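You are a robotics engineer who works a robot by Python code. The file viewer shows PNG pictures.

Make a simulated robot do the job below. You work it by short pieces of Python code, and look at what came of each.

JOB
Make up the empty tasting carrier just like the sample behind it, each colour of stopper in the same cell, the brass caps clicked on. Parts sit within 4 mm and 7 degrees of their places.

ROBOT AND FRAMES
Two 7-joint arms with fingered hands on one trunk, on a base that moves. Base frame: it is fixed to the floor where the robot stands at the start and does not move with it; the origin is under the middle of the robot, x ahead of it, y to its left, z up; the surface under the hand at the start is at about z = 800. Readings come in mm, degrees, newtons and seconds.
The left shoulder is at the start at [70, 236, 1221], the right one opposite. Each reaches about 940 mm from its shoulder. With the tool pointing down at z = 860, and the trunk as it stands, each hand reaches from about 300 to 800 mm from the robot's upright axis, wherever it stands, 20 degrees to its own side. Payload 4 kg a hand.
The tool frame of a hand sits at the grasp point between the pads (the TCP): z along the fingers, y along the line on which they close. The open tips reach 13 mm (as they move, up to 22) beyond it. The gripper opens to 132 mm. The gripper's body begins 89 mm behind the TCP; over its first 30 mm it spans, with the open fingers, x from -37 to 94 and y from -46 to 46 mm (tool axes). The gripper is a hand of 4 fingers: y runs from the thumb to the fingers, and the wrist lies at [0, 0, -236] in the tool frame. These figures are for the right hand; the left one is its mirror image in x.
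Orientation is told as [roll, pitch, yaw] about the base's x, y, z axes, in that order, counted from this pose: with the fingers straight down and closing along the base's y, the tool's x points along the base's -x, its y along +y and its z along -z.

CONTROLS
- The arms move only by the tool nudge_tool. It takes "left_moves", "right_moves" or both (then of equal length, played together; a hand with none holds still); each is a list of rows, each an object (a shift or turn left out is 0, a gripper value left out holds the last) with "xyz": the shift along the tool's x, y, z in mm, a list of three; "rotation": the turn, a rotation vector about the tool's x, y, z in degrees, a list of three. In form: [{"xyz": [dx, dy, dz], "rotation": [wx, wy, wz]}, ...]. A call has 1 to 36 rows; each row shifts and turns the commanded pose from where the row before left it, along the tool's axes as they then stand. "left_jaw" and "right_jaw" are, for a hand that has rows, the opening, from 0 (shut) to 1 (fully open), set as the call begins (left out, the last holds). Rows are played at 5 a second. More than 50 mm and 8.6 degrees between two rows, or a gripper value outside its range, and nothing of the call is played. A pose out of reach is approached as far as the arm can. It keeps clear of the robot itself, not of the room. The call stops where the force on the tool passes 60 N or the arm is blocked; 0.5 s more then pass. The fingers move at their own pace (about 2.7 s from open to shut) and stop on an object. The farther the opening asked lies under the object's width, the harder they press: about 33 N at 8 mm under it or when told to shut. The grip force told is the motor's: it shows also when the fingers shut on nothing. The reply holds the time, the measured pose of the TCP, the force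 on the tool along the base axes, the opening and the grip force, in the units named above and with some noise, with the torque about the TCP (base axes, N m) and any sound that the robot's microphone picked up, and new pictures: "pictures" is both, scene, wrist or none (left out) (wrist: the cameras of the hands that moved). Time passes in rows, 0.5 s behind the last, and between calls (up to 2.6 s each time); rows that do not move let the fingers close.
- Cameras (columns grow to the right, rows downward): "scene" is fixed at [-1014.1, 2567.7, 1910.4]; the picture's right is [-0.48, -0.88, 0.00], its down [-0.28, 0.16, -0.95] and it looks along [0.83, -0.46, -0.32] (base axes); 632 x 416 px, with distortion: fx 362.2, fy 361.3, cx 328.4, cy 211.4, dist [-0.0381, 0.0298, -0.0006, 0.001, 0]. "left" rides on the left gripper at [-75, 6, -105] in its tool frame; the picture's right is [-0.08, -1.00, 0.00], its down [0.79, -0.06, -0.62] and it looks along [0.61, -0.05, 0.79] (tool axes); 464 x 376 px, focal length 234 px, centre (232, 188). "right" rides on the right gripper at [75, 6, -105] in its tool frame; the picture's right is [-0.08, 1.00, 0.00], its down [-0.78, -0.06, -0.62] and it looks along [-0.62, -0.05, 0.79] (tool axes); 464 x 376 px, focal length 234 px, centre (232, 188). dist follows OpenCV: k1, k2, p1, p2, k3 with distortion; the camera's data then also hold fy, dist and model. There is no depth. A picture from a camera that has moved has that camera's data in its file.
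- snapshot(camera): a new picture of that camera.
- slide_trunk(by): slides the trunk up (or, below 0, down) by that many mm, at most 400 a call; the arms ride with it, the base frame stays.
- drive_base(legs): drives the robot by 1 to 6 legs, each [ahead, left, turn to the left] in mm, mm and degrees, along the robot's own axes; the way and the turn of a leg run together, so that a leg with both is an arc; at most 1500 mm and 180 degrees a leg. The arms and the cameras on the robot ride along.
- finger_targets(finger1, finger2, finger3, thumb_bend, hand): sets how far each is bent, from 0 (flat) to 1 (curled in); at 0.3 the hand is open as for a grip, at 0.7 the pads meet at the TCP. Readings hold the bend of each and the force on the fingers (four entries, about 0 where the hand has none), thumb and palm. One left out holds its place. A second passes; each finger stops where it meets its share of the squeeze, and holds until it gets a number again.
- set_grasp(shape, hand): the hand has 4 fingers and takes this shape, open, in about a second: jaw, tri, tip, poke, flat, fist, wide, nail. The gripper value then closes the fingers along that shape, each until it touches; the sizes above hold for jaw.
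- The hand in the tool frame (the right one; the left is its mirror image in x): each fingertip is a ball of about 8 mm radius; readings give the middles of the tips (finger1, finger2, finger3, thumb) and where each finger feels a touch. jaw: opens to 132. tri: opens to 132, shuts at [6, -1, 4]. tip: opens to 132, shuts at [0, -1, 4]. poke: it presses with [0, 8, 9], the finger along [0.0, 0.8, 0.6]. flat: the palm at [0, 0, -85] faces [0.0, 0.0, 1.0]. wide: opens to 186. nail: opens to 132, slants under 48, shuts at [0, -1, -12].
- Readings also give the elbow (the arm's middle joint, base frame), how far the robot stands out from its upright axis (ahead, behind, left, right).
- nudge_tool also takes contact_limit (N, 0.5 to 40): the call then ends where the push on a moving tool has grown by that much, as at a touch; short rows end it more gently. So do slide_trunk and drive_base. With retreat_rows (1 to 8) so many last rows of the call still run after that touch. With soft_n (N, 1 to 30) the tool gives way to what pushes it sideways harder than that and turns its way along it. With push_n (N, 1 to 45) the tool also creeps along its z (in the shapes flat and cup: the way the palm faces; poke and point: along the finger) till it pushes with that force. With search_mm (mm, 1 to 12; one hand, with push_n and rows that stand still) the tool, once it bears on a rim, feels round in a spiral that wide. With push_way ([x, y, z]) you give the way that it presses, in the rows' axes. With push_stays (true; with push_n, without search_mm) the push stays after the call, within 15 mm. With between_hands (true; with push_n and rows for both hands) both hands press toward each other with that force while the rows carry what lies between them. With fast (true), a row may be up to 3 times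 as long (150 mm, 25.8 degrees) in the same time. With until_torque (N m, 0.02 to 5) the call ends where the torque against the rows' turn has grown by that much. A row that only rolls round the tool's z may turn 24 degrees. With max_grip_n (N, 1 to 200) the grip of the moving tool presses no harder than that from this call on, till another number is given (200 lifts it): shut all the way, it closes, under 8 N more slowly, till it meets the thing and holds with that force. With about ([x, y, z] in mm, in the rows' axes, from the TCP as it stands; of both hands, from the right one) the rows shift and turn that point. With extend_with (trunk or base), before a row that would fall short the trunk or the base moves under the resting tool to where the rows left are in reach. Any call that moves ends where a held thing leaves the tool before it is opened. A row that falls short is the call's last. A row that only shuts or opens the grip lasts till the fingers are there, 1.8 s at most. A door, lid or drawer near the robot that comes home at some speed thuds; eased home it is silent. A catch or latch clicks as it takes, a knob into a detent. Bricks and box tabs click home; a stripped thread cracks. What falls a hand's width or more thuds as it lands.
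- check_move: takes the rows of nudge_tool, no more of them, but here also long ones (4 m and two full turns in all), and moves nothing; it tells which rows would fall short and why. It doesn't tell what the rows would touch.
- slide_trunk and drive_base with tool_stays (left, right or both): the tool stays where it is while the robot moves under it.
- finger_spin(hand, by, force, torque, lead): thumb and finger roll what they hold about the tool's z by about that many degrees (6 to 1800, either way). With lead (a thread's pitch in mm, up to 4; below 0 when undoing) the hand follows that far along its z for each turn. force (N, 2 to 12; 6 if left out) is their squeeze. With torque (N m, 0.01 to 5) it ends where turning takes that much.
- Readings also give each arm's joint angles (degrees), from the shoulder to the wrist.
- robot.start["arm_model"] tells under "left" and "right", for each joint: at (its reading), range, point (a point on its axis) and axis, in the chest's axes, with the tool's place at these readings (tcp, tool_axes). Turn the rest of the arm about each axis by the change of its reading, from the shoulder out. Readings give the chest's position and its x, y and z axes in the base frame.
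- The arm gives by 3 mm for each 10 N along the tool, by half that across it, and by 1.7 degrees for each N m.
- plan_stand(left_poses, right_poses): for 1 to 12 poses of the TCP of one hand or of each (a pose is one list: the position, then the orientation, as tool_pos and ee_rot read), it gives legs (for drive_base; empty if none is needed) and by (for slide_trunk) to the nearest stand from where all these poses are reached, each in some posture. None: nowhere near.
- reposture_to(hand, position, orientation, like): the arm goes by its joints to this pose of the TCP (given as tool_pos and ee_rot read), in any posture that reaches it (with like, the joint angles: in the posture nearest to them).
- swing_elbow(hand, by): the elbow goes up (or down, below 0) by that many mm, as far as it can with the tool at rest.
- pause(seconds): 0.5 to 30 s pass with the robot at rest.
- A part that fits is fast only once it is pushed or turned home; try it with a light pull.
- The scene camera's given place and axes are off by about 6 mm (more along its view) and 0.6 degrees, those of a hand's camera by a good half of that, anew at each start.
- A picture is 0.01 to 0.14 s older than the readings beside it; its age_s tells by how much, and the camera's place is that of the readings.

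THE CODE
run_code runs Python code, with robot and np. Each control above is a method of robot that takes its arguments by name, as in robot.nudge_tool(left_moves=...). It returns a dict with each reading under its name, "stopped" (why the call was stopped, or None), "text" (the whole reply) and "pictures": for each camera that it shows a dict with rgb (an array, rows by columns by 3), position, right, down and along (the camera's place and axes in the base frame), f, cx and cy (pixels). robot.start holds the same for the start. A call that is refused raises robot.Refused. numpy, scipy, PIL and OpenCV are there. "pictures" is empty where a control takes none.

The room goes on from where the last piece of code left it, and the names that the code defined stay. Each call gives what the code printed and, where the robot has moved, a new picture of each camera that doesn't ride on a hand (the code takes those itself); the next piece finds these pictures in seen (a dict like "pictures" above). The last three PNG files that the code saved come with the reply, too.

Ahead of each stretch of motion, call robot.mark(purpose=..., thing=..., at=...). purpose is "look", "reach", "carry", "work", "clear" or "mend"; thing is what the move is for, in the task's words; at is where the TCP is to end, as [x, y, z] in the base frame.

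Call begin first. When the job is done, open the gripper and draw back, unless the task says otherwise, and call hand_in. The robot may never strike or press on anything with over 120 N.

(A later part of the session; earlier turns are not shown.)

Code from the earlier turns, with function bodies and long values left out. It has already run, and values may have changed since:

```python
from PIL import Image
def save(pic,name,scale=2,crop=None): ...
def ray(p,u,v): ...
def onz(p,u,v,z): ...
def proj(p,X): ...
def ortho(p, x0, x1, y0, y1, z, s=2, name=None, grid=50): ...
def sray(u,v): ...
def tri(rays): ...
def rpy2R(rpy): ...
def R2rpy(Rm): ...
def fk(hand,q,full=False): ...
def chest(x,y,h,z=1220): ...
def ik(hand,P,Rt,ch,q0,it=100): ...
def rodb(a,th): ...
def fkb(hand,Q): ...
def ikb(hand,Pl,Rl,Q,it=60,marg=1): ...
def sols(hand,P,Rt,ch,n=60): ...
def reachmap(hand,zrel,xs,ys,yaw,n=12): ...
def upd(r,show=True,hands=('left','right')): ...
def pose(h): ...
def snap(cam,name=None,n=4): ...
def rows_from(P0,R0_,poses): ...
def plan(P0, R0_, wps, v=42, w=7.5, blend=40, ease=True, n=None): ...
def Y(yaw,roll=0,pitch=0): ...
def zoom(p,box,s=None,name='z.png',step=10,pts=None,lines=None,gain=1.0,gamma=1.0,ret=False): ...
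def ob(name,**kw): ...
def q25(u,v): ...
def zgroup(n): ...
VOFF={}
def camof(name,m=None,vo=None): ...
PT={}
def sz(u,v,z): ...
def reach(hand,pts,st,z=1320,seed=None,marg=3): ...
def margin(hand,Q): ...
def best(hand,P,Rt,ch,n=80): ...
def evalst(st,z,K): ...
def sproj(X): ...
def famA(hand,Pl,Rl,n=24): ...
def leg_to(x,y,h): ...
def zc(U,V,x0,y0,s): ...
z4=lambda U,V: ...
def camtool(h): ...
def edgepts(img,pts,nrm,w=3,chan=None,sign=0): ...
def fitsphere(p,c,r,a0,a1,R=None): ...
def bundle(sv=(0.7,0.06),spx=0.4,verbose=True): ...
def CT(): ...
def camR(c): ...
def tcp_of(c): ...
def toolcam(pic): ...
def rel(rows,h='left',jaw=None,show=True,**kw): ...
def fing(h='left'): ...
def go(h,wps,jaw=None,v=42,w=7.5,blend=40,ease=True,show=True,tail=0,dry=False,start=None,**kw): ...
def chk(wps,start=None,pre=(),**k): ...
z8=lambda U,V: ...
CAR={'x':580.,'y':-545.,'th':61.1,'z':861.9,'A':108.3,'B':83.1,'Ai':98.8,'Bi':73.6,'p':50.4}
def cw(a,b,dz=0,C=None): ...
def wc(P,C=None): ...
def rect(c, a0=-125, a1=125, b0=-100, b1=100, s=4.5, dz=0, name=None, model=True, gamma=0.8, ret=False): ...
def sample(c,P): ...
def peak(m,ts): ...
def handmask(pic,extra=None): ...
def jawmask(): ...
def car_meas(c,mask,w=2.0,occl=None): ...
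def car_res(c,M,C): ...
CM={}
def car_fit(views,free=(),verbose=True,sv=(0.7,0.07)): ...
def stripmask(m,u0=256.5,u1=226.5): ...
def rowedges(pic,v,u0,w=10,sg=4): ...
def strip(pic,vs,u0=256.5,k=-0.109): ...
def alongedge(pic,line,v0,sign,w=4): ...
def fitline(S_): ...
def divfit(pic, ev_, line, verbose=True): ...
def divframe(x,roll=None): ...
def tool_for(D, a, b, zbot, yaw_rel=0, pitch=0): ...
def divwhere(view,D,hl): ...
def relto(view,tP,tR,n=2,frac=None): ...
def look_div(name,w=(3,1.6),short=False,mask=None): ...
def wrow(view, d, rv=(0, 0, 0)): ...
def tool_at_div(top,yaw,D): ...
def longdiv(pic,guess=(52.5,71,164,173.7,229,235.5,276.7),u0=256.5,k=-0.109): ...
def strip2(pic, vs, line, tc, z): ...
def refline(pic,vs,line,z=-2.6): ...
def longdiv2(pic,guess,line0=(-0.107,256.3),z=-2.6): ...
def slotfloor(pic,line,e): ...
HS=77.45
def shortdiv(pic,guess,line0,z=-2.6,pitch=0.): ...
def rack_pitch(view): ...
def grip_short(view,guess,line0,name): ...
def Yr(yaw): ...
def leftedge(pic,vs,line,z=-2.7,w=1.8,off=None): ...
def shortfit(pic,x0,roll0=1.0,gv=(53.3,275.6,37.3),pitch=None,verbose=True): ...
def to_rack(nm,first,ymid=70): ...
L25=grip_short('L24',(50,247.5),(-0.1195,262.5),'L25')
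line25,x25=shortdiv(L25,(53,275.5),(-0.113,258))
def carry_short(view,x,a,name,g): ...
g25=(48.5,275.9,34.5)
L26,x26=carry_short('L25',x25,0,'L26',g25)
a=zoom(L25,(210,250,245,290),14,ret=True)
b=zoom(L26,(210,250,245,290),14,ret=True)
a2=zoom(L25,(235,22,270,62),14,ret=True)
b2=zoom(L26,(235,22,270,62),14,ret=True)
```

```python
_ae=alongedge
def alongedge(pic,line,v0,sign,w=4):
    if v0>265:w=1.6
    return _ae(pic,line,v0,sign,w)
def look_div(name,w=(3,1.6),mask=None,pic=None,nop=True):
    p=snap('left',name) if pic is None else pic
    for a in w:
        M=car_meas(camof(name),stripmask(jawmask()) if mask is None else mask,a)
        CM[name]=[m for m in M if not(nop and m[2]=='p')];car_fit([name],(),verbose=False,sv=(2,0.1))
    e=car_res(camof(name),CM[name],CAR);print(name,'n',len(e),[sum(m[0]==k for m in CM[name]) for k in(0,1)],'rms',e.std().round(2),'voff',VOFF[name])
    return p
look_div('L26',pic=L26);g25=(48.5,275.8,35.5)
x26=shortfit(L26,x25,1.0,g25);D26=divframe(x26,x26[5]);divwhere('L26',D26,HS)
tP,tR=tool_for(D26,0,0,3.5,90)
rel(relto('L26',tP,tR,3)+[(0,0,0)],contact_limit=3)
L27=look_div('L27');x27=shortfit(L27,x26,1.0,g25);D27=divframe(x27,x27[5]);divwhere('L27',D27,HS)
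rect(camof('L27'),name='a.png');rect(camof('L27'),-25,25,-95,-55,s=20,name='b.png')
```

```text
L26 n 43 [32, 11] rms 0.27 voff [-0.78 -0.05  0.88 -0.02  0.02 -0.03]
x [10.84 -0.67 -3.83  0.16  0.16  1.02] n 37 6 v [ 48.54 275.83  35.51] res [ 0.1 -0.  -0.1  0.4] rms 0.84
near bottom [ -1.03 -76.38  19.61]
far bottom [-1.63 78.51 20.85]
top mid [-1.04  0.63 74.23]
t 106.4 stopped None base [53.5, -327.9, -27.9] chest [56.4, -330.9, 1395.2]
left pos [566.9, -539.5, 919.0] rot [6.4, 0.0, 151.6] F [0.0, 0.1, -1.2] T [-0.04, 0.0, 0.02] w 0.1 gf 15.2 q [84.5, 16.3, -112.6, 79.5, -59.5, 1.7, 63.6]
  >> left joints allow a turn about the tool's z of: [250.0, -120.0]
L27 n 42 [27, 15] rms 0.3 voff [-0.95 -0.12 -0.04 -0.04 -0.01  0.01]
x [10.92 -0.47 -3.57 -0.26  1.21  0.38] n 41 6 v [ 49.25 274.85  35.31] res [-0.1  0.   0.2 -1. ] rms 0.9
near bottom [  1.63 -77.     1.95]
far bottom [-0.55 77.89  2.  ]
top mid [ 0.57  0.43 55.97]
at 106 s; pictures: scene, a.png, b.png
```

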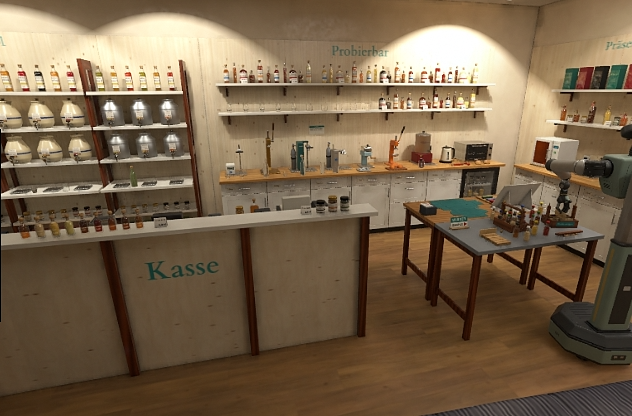

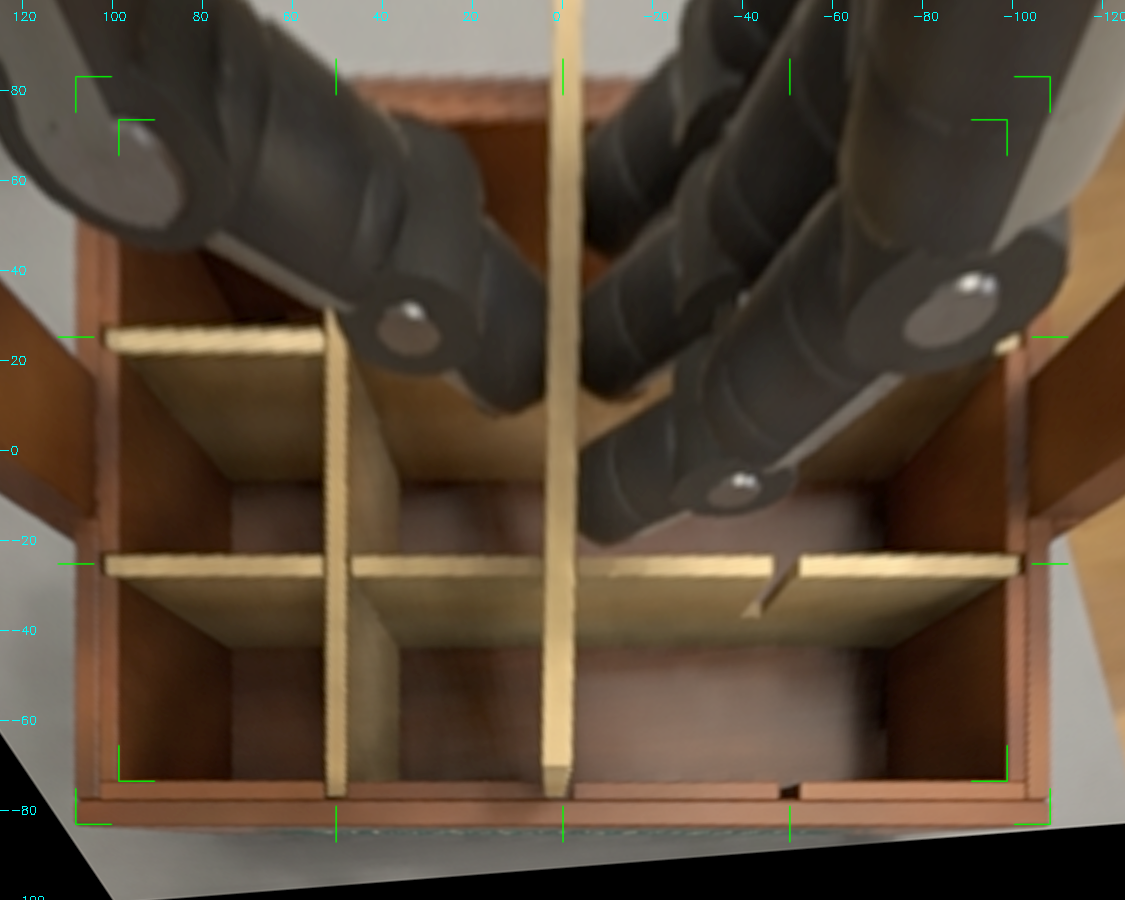

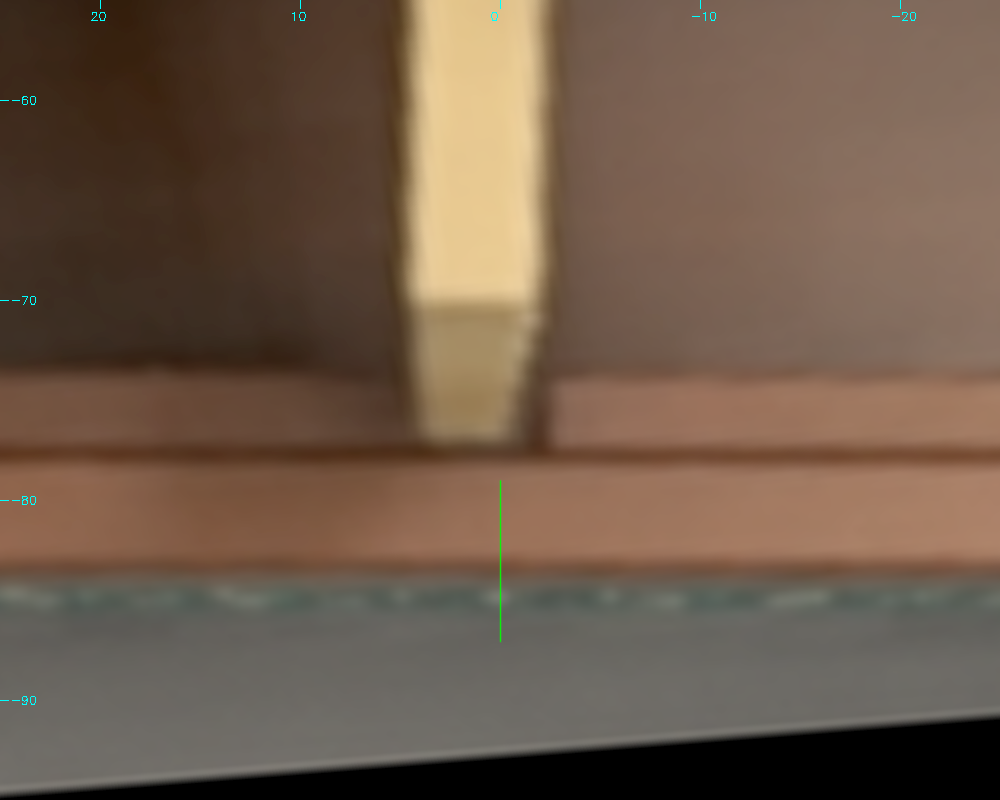

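```python
fing()
tP,tR=tool_for(D27,0,0,2.5,90)
rel(relto('L27',tP,tR,1)+[(0,0,0)]*2,contact_limit=3);fing()
L28=look_div('L28');x28=shortfit(L28,x27,1.0,g25);D28=divframe(x28,x28[5]);divwhere('L28',D28,HS)
rect(camof('L28'),name='a.png');rect(camof('L28'),-25,25,-95,-55,s=20,name='b.png')
```

```text
tips [[-22.6, 6.0, 5.3], [-0.2, 6.7, 5.0], [22.7, 6.1, 5.9], [0.1, -10.0, 2.5]] ff [5.1, 4.2, 4.5, 0.0, 13.6, 0.0] bend [0.71, 0.71, 0.7, 0.69]
t 107.2 stopped None base [53.5, -328.0, -27.9] chest [56.3, -330.9, 1395.2]
left pos [564.1, -540.4, 918.7] rot [6.0, -0.1, 152.2] F [-1.0, 0.1, 0.7] T [-0.03, 0.01, 0.01] w 0.1 gf 15.0 q [84.5, 15.9, -112.4, 79.5, -60.0, 1.5, 64.7]
  >> left joints allow a turn about the tool's z of: [250.0, -120.0]
tips [[-22.6, 6.0, 5.3], [-0.2, 6.7, 5.0], [22.7, 6.1, 5.9], [0.1, -10.0, 2.5]] ff [5.1, 4.1, 4.4, 0.0, 13.7, 0.1] bend [0.71, 0.71, 0.7, 0.69]
L28 n 41 [26, 15] rms 0.23 voff [-0.69  0.1  -0.01 -0.02  0.01 -0.01]
x [10.99 -0.48 -3.37 -0.15  1.22  0.39] n 41 6 v [ 49.33 274.83  35.69] res [-0.  -0.  -0.1  0.3] rms 0.94
near bottom [ -0.92 -78.04   2.35]
far bottom [-1.1  76.86  2.36]
top mid [-1.29 -0.59 56.36]
at 107 s; pictures: scene, a.png, b.png
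```

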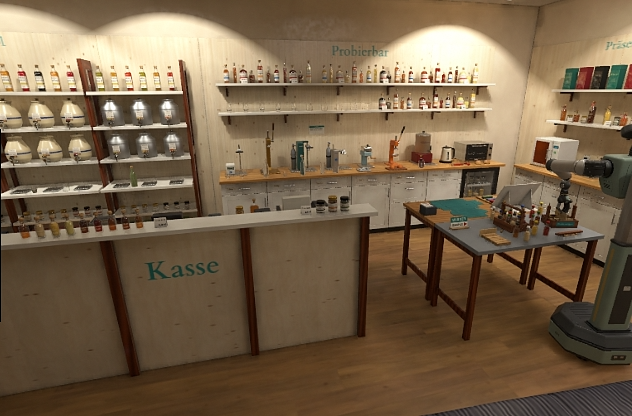

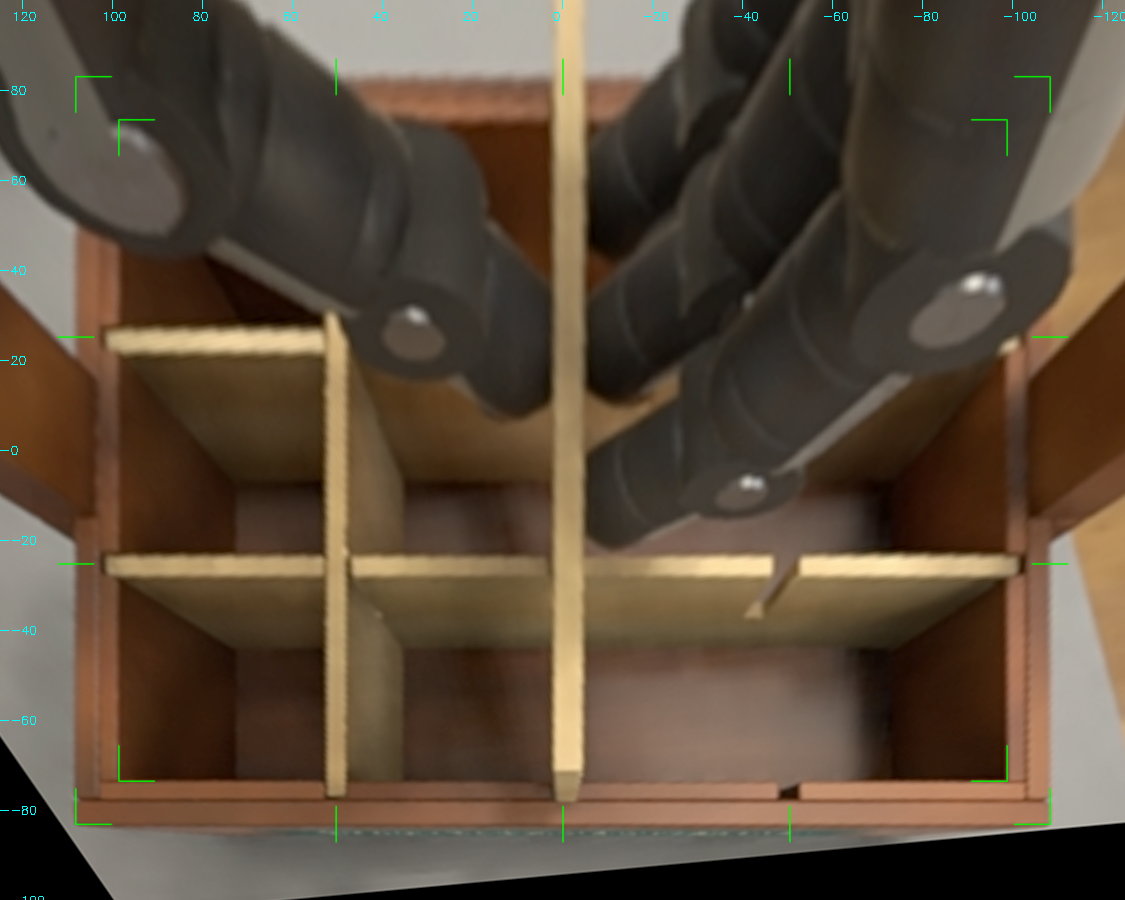

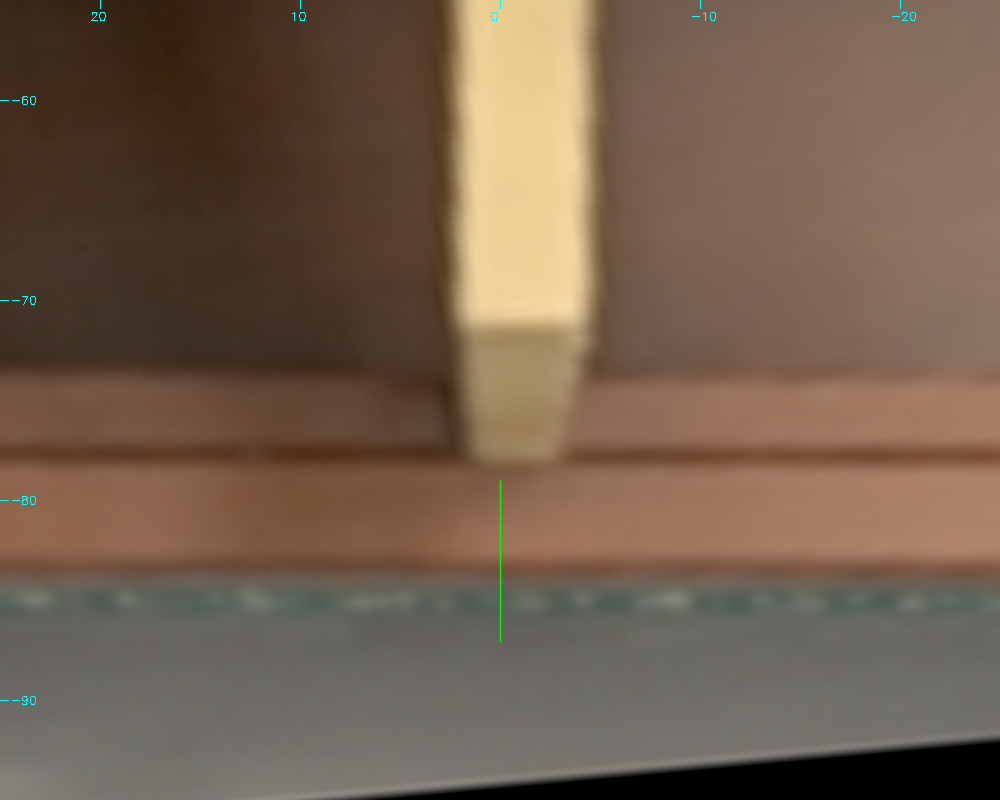

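```python
rel([wrow('L28',(0.9,0.55,-0.8))]+[(0,0,0)],contact_limit=3)
L29=look_div('L29');x29=shortfit(L29,x28,1.0,g25);D29=divframe(x29,x29[5]);divwhere('L29',D29,HS)
rect(camof('L29'),-25,25,-95,-55,s=20,name='b.png')
```

```text
t 108.0 stopped None base [53.5, -327.9, -27.9] chest [56.4, -330.8, 1395.2]
left pos [564.3, -540.1, 918.3] rot [6.0, -0.1, 152.2] F [0.9, -0.4, -0.8] T [-0.03, -0.01, 0.0] w 0.1 gf 15.4 q [84.4, 16.0, -112.5, 79.4, -59.9, 1.5, 64.5]
  >> left joints allow a turn about the tool's z of: [250.0, -120.0]
L29 n 40 [25, 15] rms 0.22 voff [-1.64 -0.06  1.36 -0.02 -0.02  0.01]
x [10.99 -0.47 -3.34 -0.12  1.24  0.45] n 41 6 v [ 49.31 274.85  35.76] res [-0.1 -0.  -0.   0.1] rms 0.98
near bottom [  0.77 -77.69   1.4 ]
far bottom [ 0.59 77.21  1.51]
top mid [ 0.4  -0.29 55.45]
at 108 s; pictures: scene, b.png
```

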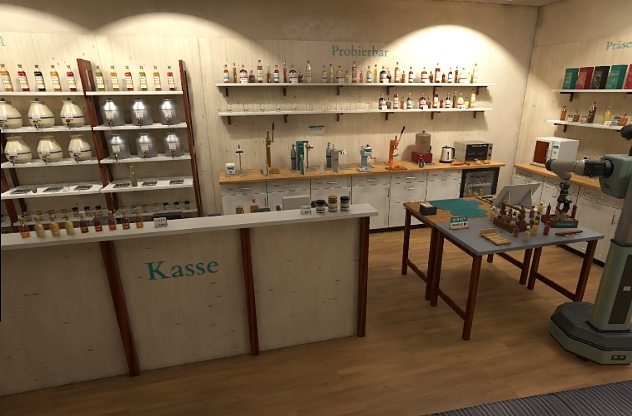

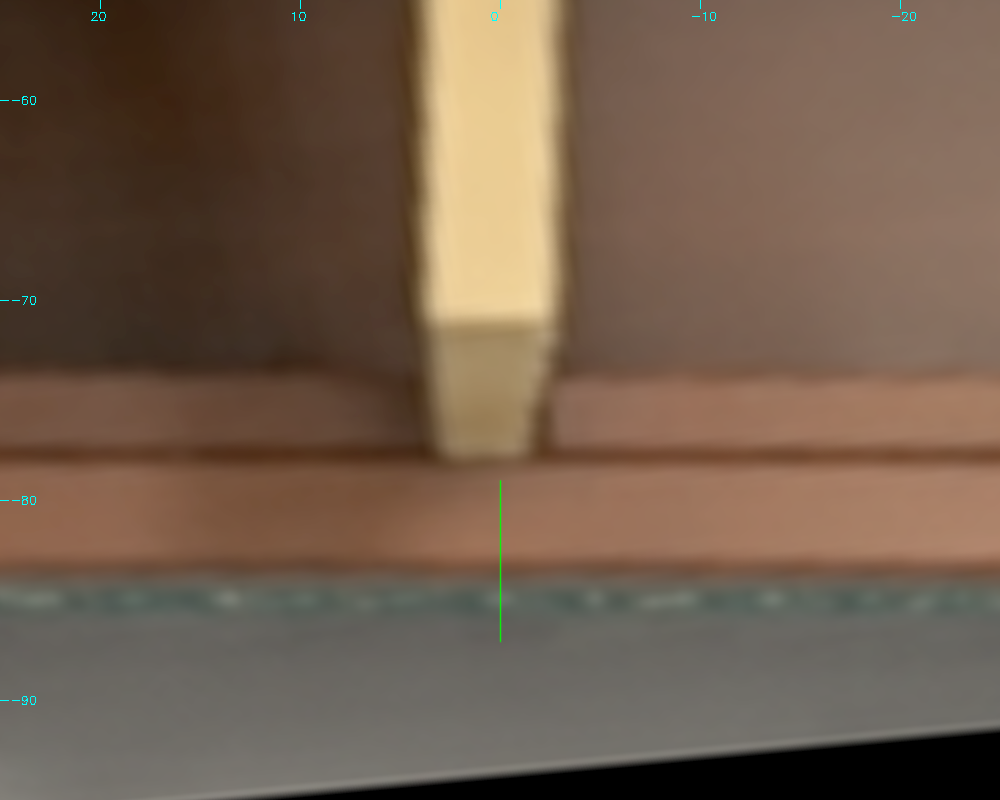

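```python
robot.mark(purpose='work',thing='short divider into its grooves',at=[564,-540,861])
rows=[wrow('L29',(-0.3,0.25,-0.3))]+[wrow('L29',(0,0,-1.0))]*2+[wrow('L29',(0,0,-1.5))]*3+[wrow('L29',(0,0,-3.5))]*11+[wrow('L29',(0,0,-2))]*8
rel(rows,contact_limit=3);fing()
L30=look_div('L30');x30=shortfit(L30,x29,1.0,g25);D30=divframe(x30,x30[5]);divwhere('L30',D30,HS)
save(L30,'a.png',2.5)
```

```text
t 113.7 stopped stopped in row 25 (left hand): the force on the tool changed by as much as was asked; the commanded pose now lies on the row's line, as far along as the tool got base [53.5, -328.0, -27.9] chest [56.2, -330.9, 1395.2]
left pos [566.3, -538.7, 860.4] rot [6.0, -0.1, 152.2] F [-0.5, 1.2, 0.7] T [-0.02, 0.03, 0.0] w 0.1 gf 14.6 q [78.3, 13.2, -114.4, 71.7, -55.5, 0.3, 60.3]
  >> left joints allow a turn about the tool's z of: [250.0, -130.0]
  >> stopped in row 25 (left hand): the force on the tool changed by as much as was asked; the commanded pose now lies on the row's line, as far along as the tool got
tips [[-22.7, 6.5, 5.4], [-0.3, 6.8, 5.4], [22.4, 7.1, 4.6], [0.1, -10.0, 2.5]] ff [7.0, 4.3, 4.9, 0.0, 14.3, 0.0] bend [0.71, 0.71, 0.7, 0.69]
L30 n 37 [17, 20] rms 0.12 voff [-1.54  0.38  0.42 -0.2  -0.03  0.03]
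x [10.55 -0.05 -5.75 -1.43  1.2   0.04] n 41 0 v [ 49.62 275.24  32.69] res [-0.1  0.   0.3 -3.3] rms 0.93
near bottom [  0.43 -78.97 -52.36]
far bottom [ -0.02  75.9  -55.59]
top mid [ 0.24 -0.41  0.01]
at 114 s; pictures: scene, a.png
```

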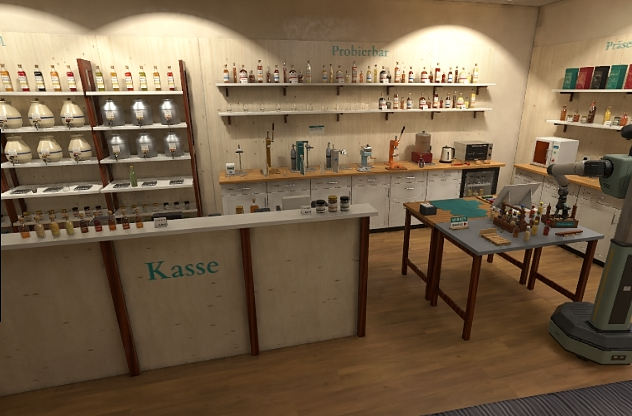

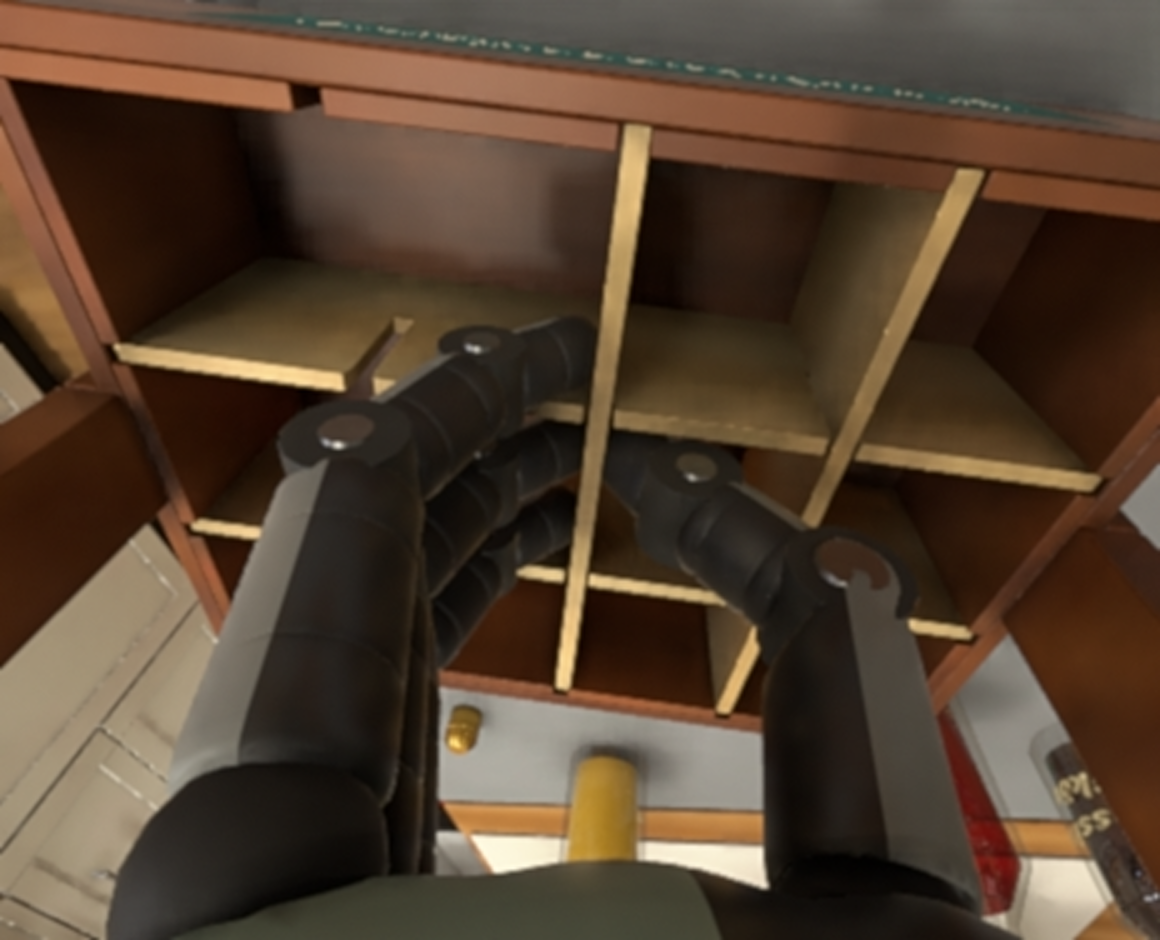

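```python
robot.mark(purpose='clear',thing='short divider',at=[560,-535,1030])
rel([(0,0,0)]*2,jaw=0.085,show=False)
P0,R0_=pose('left')
to_rack('D5',[(P0+[0,0,50],R0_),(P0+[-15,10,170],Y(146,5)),((535,-380,1030),Y(118,4))],90)
L31=snap('left','L31');c=camof('L31');uv=proj(c,[PT[k]+[0,0,1] for k in('D5b','D5a')]);print(uv)
zoom(L31,(0,0,464,376),2.6,'a.png',step=20,pts=uv)
```

```text
t 121.9 stopped None base [53.5, -328.0, -27.9] chest [56.9, -327.9, 1394.9]
left pos [703.1, 216.6, 887.2] rot [5.0, 0.4, 75.8] F [-0.6, 0.6, 0.8] T [-0.02, 0.0, 0.01] w 15.4 gf 0.1 q [67.0, 66.6, -125.4, 29.7, -51.2, 39.7, -96.7]
  >> left joints allow a turn about the tool's z of: [90.0, -280.0]
[[249.51  46.28]
 [229.41 247.24]]
at 122 s; pictures: scene, a.png
```

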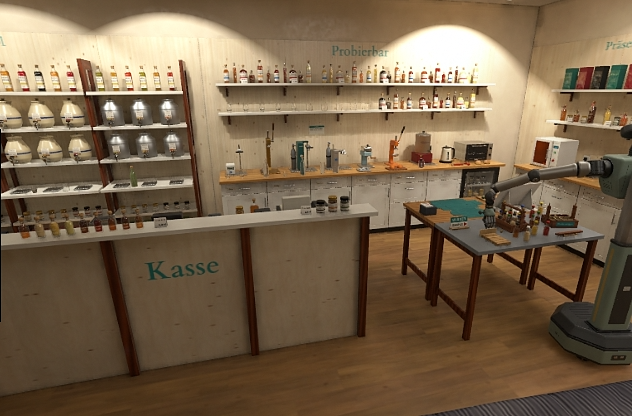

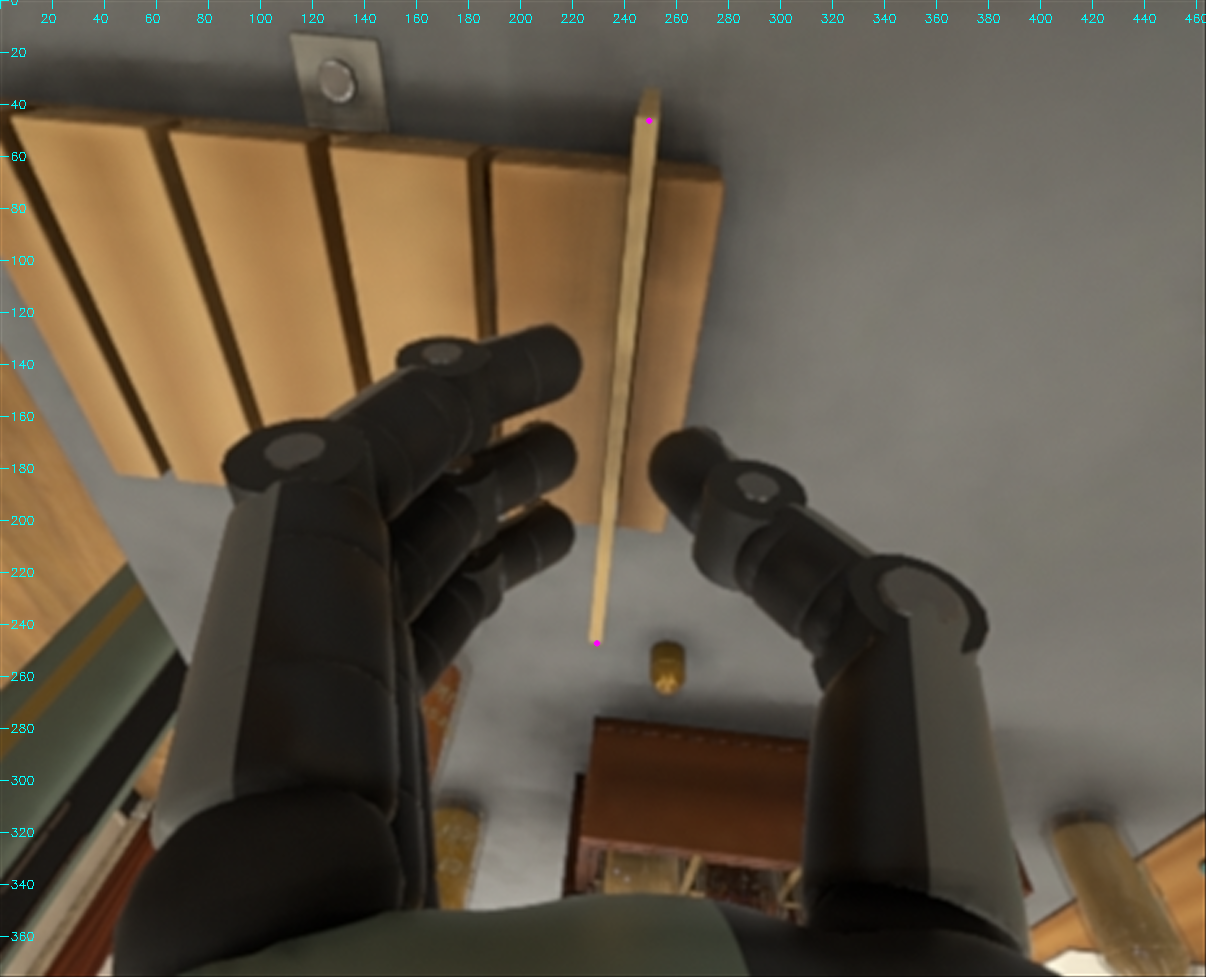

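```python
L32=grip_short('L31',(44.5,246.7),(-0.1,253.2),'L32')
line32,x32=shortdiv(L32,(52,275.5),(-0.113,258))
a=zoom(L32,(210,250,245,290),14,ret=True);b=zoom(L32,(235,26,270,66),14,ret=True);Image.fromarray(np.hstack([a,b])).save('a.png')
```

```text
line [-99.74 253.46] 0.09 54 [ 45.26 247.21] [22, 25] x [12.93 -2.02 24.57 -0.45 -0.23]
[699.85 204.78 861.88] 76.12920793526065 [-0.24 -0.97 -0.  ]
[ 0.11 -1.28 27.18  0.18 -0.43 -0.23]
None
t 125.0 stopped None base [53.5, -327.9, -27.9] chest [56.9, -328.0, 1394.9]
left pos [702.3, 214.9, 858.7] rot [5.0, -0.2, 76.3] F [-0.1, 0.1, 0.4] T [0.01, -0.03, -0.02] w 0.2 gf 14.7 q [60.4, 63.2, -124.7, 25.6, -45.6, 42.4, -92.1]
  >> left joints allow a turn about the tool's z of: [90.0, -270.0]
tips [[-23.6, 8.6, 5.3], [-0.3, 6.5, 5.6], [23.5, 8.0, 5.6], [-0.4, -9.1, 4.3]] ff [4.0, 6.6, 4.3, 0.1, 14.8, 0.0] bend [0.7, 0.7, 0.7, 0.7]
Traceback (most recent call last):
  File "code64", line 3, in <module>
    line32,x32=shortdiv(L32,(52,275.5),(-0.113,258))
               ~~~~~~~~^^^^^^^^^^^^^^^^^^^^^^^^^^^^^
  File "code50", line 4, in shortdiv
    line,sd,n=refline(pic,vs,np.array(line0,float),z);tc=toolcam(pic)
              ~~~~~~~^^^^^^^^^^^^^^^^^^^^^^^^^^^^^^^^
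  File "code45", line 17, in refline
    line,sd,n=fitline(S_[ok,:3])
              ~~~~~~~^^^^^^^^^^^
  File "code35", line 21, in fitline
    l=np.polyfit(S_[k,0],c[k],1);e=c-np.polyval(l,S_[:,0]);k=abs(e)<max(0.15,2*e[k].std())
TypeError: expected non-empty vector for x
at 125 s; pictures: scene
```

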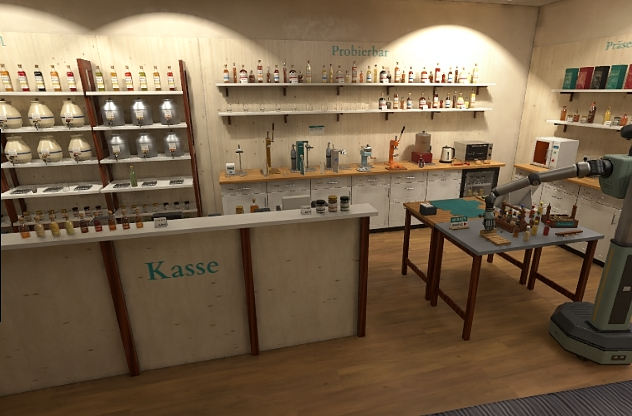

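```python
zoom(L32,(150,0,350,300),3.6,'a.png');print(strip(L32,range(60,270,15),255))
```

```text
[[ 60.   242.94 254.08]
 [ 75.   241.49 252.03]
 [ 90.   240.33 250.13]
 [105.   238.97 248.4 ]
 [120.   237.35 246.8 ]
 [135.   235.22 244.67]
 [150.   234.03 243.04]
 [165.   232.69 240.75]
 [180.   230.9  239.09]
 [195.   229.65 237.19]
 [210.   227.93 235.34]
 [225.   226.64 233.6 ]
 [240.   225.37 231.13]
 [255.   223.6  229.41]]
at 125 s; pictures: a.png
```

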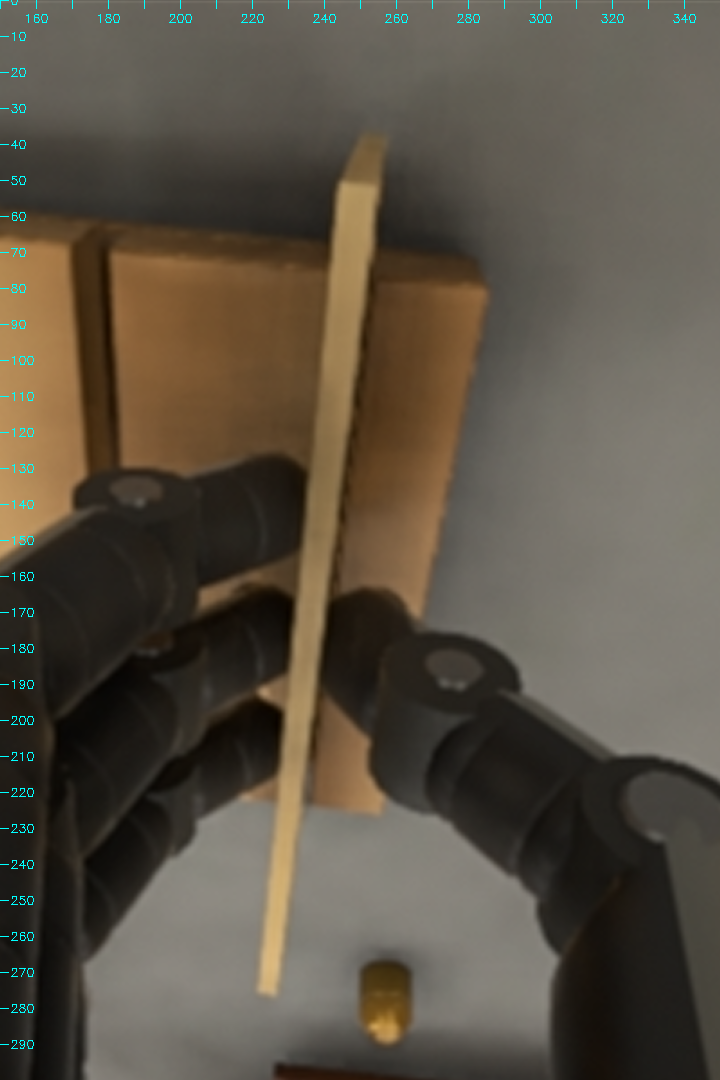

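```python
line32,x32=shortdiv(L32,(50.5,276),(-0.111,255))
g32=(50.5,276,37)
x32=shortfit(L32,x32,1.5,g32)
L33,x33=carry_short('L32',x32,-50.4,'L33',g32)
```

```text
line [-114.71  255.73] 0.1 21 [ 50.82 275.99] [22, 28] x [11.62  0.59 -3.77  0.    0.55]
x [11.78  0.57 -3.12  0.43  0.46  1.64] n 41 6 v [ 50.77 276.03  37.81] res [ 0.1 -0.  -0.2  1.1] rms 1.08
t 131.9 stopped None base [53.5, -328.0, -27.9] chest [56.9, -330.5, 1394.7]
left pos [540.5, -584.8, 932.7] rot [5.5, 0.1, 151.7] F [-0.3, 0.3, -0.9] T [0.0, 0.0, 0.02] w 0.2 gf 15.2 q [86.1, 8.7, -112.8, 76.2, -61.0, 3.6, 68.4]
  >> left joints allow a turn about the tool's z of: [260.0, -120.0]
L33 n 30 [20, 10] rms 0.2 voff [-0.65  0.65  0.28 -0.03 -0.03 -0.02]
x [11.77 -0.01 -3.97 -0.43  0.05  1.54] n 39 6 v [ 51.59 275.7   36.24] res [-0.   0.   0.3 -2.2] rms 0.99
near bottom [-51.05 -77.32  17.94]
far bottom [-49.8   77.58  17.16]
top mid [-50.92   0.4   71.55]
at 132 s; pictures: scene, a.png, b.png
```

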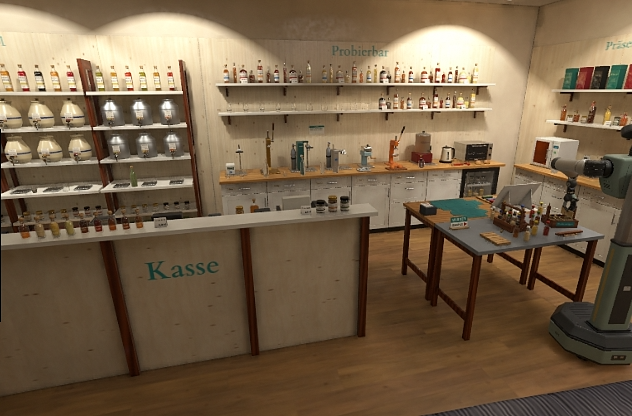

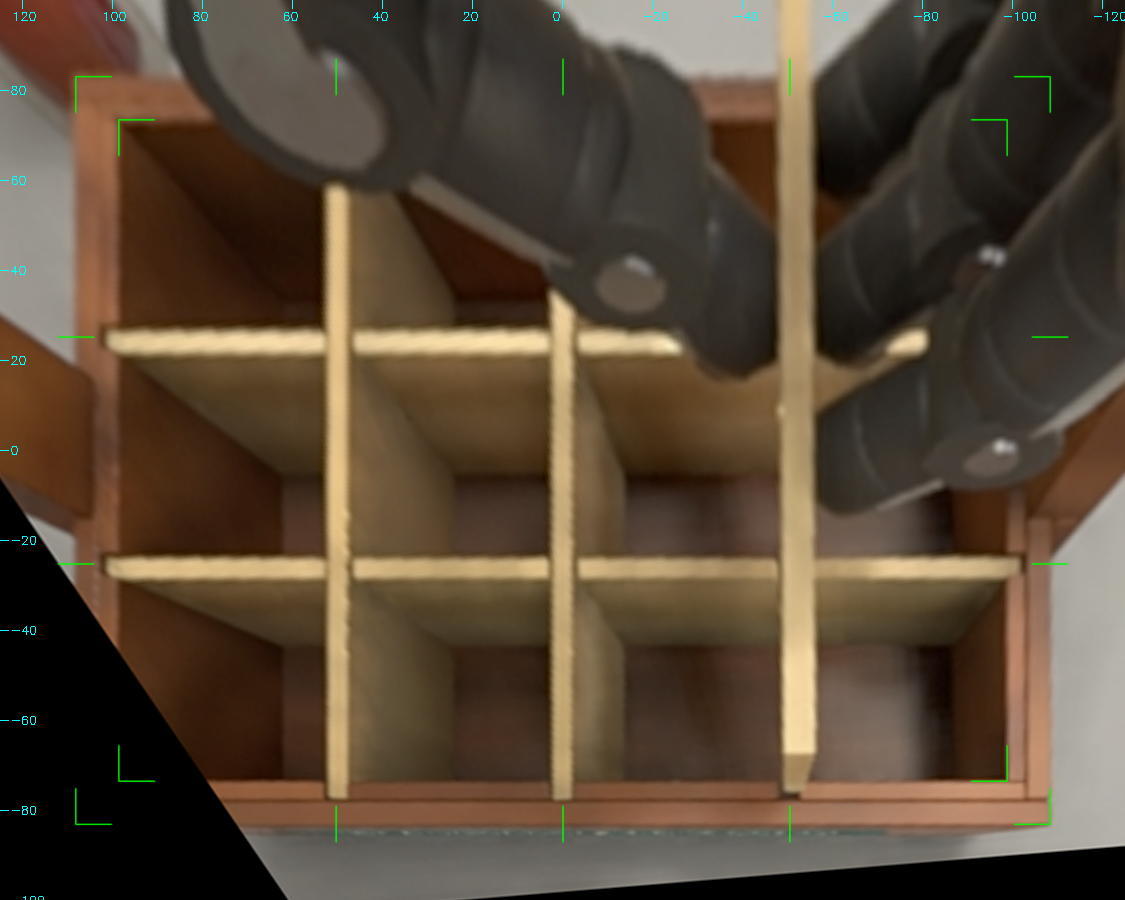

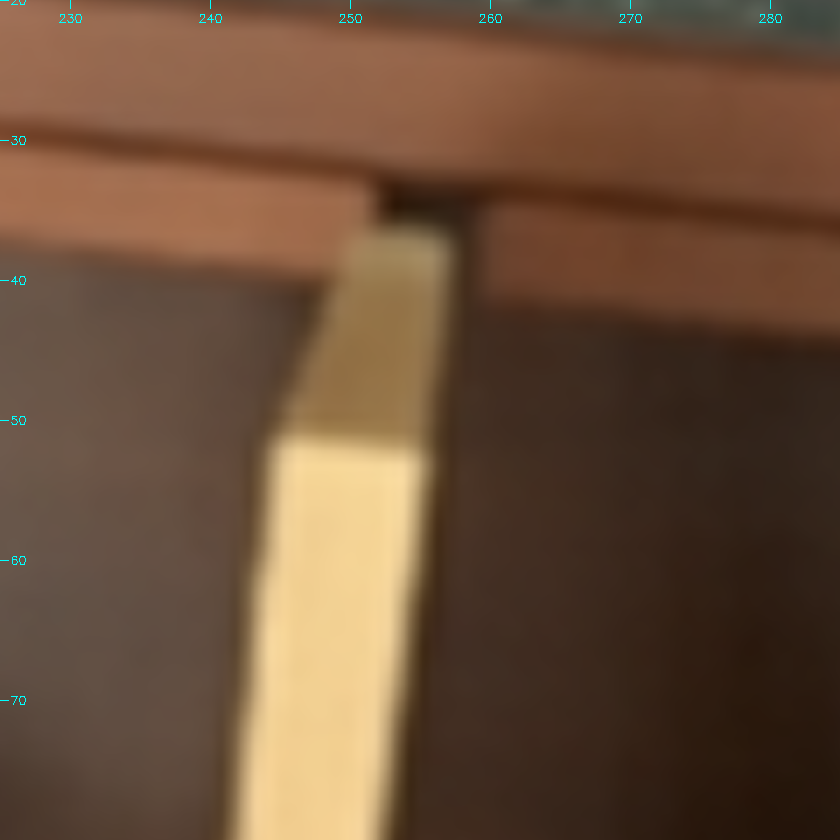

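```python
g32=(51.5,275.7,36.3)
x33=shortfit(L33,x33,1.5,g32);D33=divframe(x33,x33[5]);divwhere('L33',D33,HS)
tP,tR=tool_for(D33,-50.4,0,3.5,90)
rel(relto('L33',tP,tR,3)+[(0,0,0)],contact_limit=3)
L34=look_div('L34');x34=shortfit(L34,x33,1.5,g32);D34=divframe(x34,x34[5]);divwhere('L34',D34,HS)
rect(camof('L34'),name='a.png');rect(camof('L34'),-75,-25,-95,-55,s=20,name='b.png')
```

```text
x [11.77 -0.01 -4.02 -0.47  0.05  1.54] n 39 8 v [ 51.59 275.7   36.24] res [ 0.1  0.   0.  -0.1] rms 0.93
near bottom [-51.04 -77.35  18.03]
far bottom [-49.81  77.54  17.17]
top mid [-50.92   0.4   71.6 ]
t 132.9 stopped None base [53.5, -327.9, -27.9] chest [57.0, -330.4, 1394.7]
left pos [539.3, -583.5, 917.8] rot [6.1, -0.1, 150.9] F [0.1, -0.2, 0.5] T [0.0, 0.03, 0.02] w 0.2 gf 14.8 q [84.5, 8.6, -113.4, 74.9, -59.5, 3.2, 66.8]
  >> left joints allow a turn about the tool's z of: [260.0, -120.0]
L34 n 32 [20, 12] rms 0.2 voff [-1.34  0.28 -0.3  -0.03 -0.01 -0.05]
x [11.85 -0.02 -3.66 -0.27  0.05  1.77] n 41 8 v [ 51.6  275.66  36.77] res [ 0.  -0.  -0.1  0.5] rms 1.22
near bottom [-49.72 -78.28   2.33]
far bottom [-50.04  76.62   1.7 ]
top mid [-50.16  -0.61  56.02]
at 133 s; pictures: scene, a.png, b.png
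```

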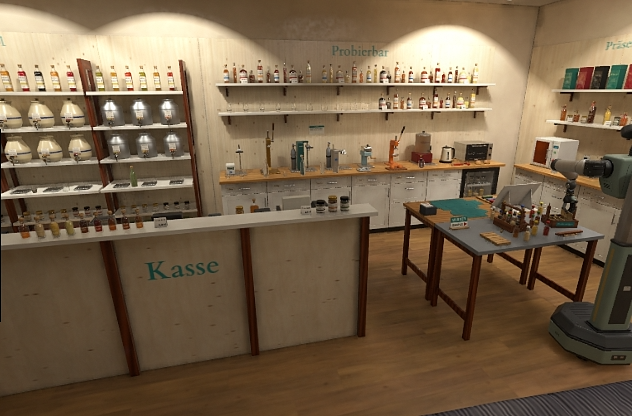

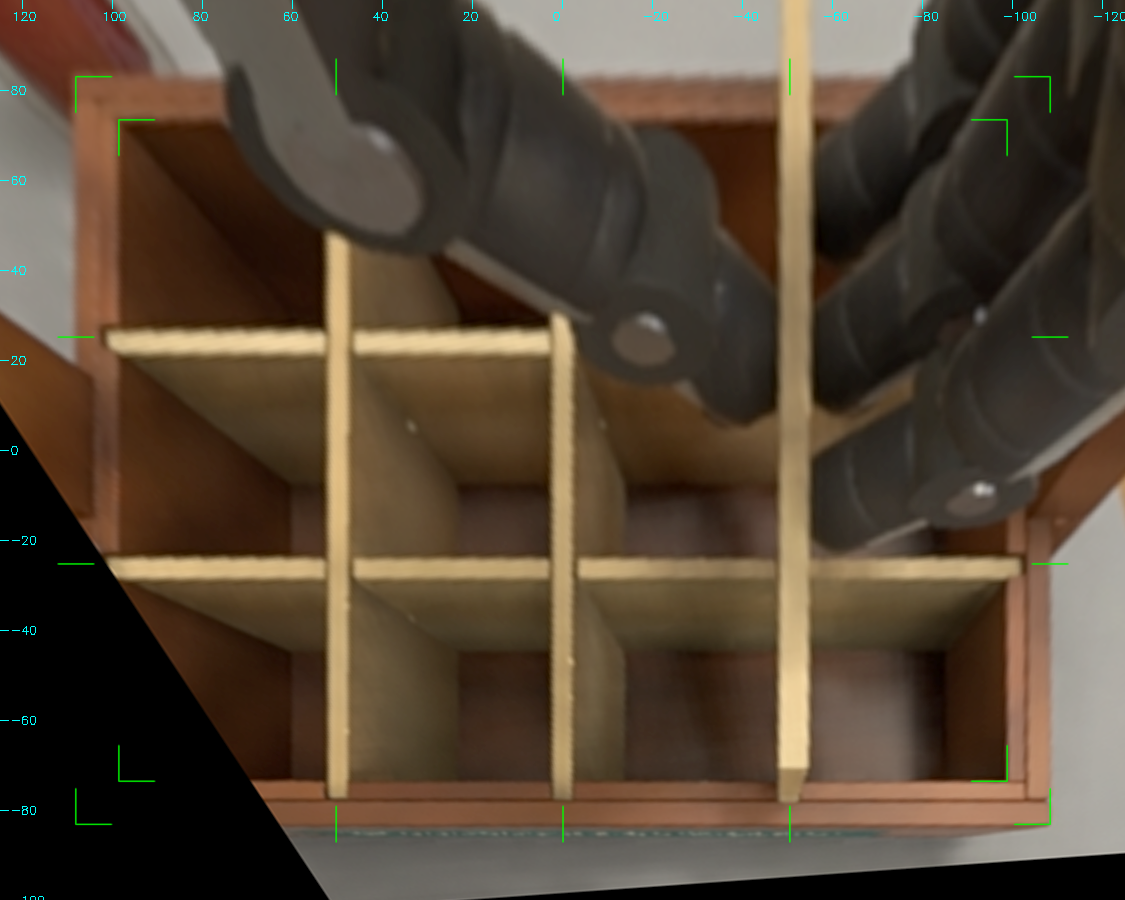

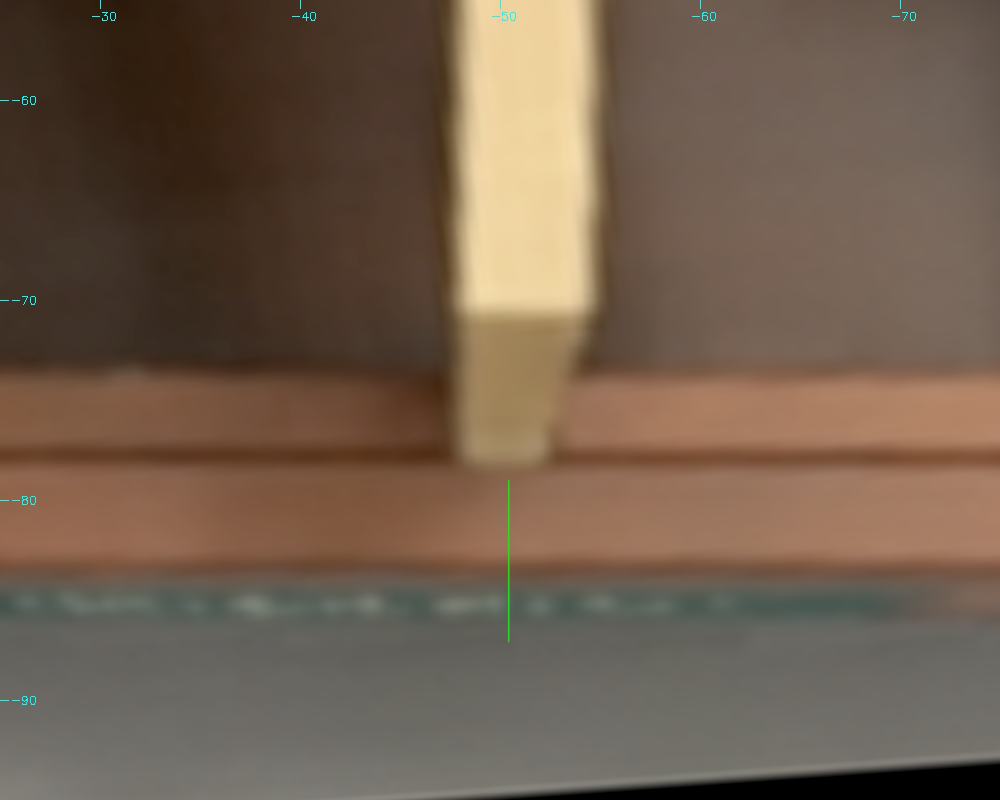

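```python
robot.mark(purpose='work',thing='short divider into its grooves',at=[540,-584,860])
rows=[wrow('L34',(-0.15,0.7,-0.1))]+[wrow('L34',(0,0,-0.6))]+[wrow('L34',(0,0,-1.0))]*2+[wrow('L34',(0,0,-1.5))]*3+[wrow('L34',(0,0,-3.5))]*11+[wrow('L34',(0,0,-2))]*8
rel(rows,contact_limit=3);fing()
L35=look_div('L35');x35=shortfit(L35,x34,1.5,g32,pitch=x34[3]);D35=divframe(x35,x35[5]);divwhere('L35',D35,HS)
save(L35,'a.png',2.5)
```

```text
t 138.7 stopped stopped in row 26 (left hand): the force on the tool changed by as much as was asked; the commanded pose now lies on the row's line, as far along as the tool got base [53.5, -327.9, -27.9] chest [56.7, -330.4, 1394.9]
left pos [541.7, -584.5, 859.0] rot [6.1, 0.0, 150.9] F [-0.8, 0.5, 0.9] T [0.02, 0.02, -0.02] w 0.2 gf 14.7 q [78.8, 5.4, -116.9, 66.7, -54.5, 2.9, 63.2]
  >> left joints allow a turn about the tool's z of: [250.0, -190.0]
  >> stopped in row 26 (left hand): the force on the tool changed by as much as was asked; the commanded pose now lies on the row's line, as far along as the tool got
tips [[-22.8, 6.9, 5.1], [-0.3, 6.5, 5.6], [22.7, 7.4, 4.6], [-0.4, -9.1, 4.3]] ff [5.2, 5.7, 4.5, 0.1, 14.7, 0.1] bend [0.71, 0.7, 0.7, 0.7]
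L35 n 32 [13, 19] rms 0.22 voff [-1.73 -0.11  0.69 -0.01 -0.06 -0.05]
x [11.65  0.15 -4.32 -0.27  0.22  1.5 ] n 41 0 v [ 51.27 276.26  33.36] res [-0.  0.  0. -0.] rms 1.07
near bottom [-49.93 -77.16 -55.39]
far bottom [-50.71  77.74 -55.83]
top mid [-50.41   0.44  -1.61]
at 139 s; pictures: scene, a.png
```

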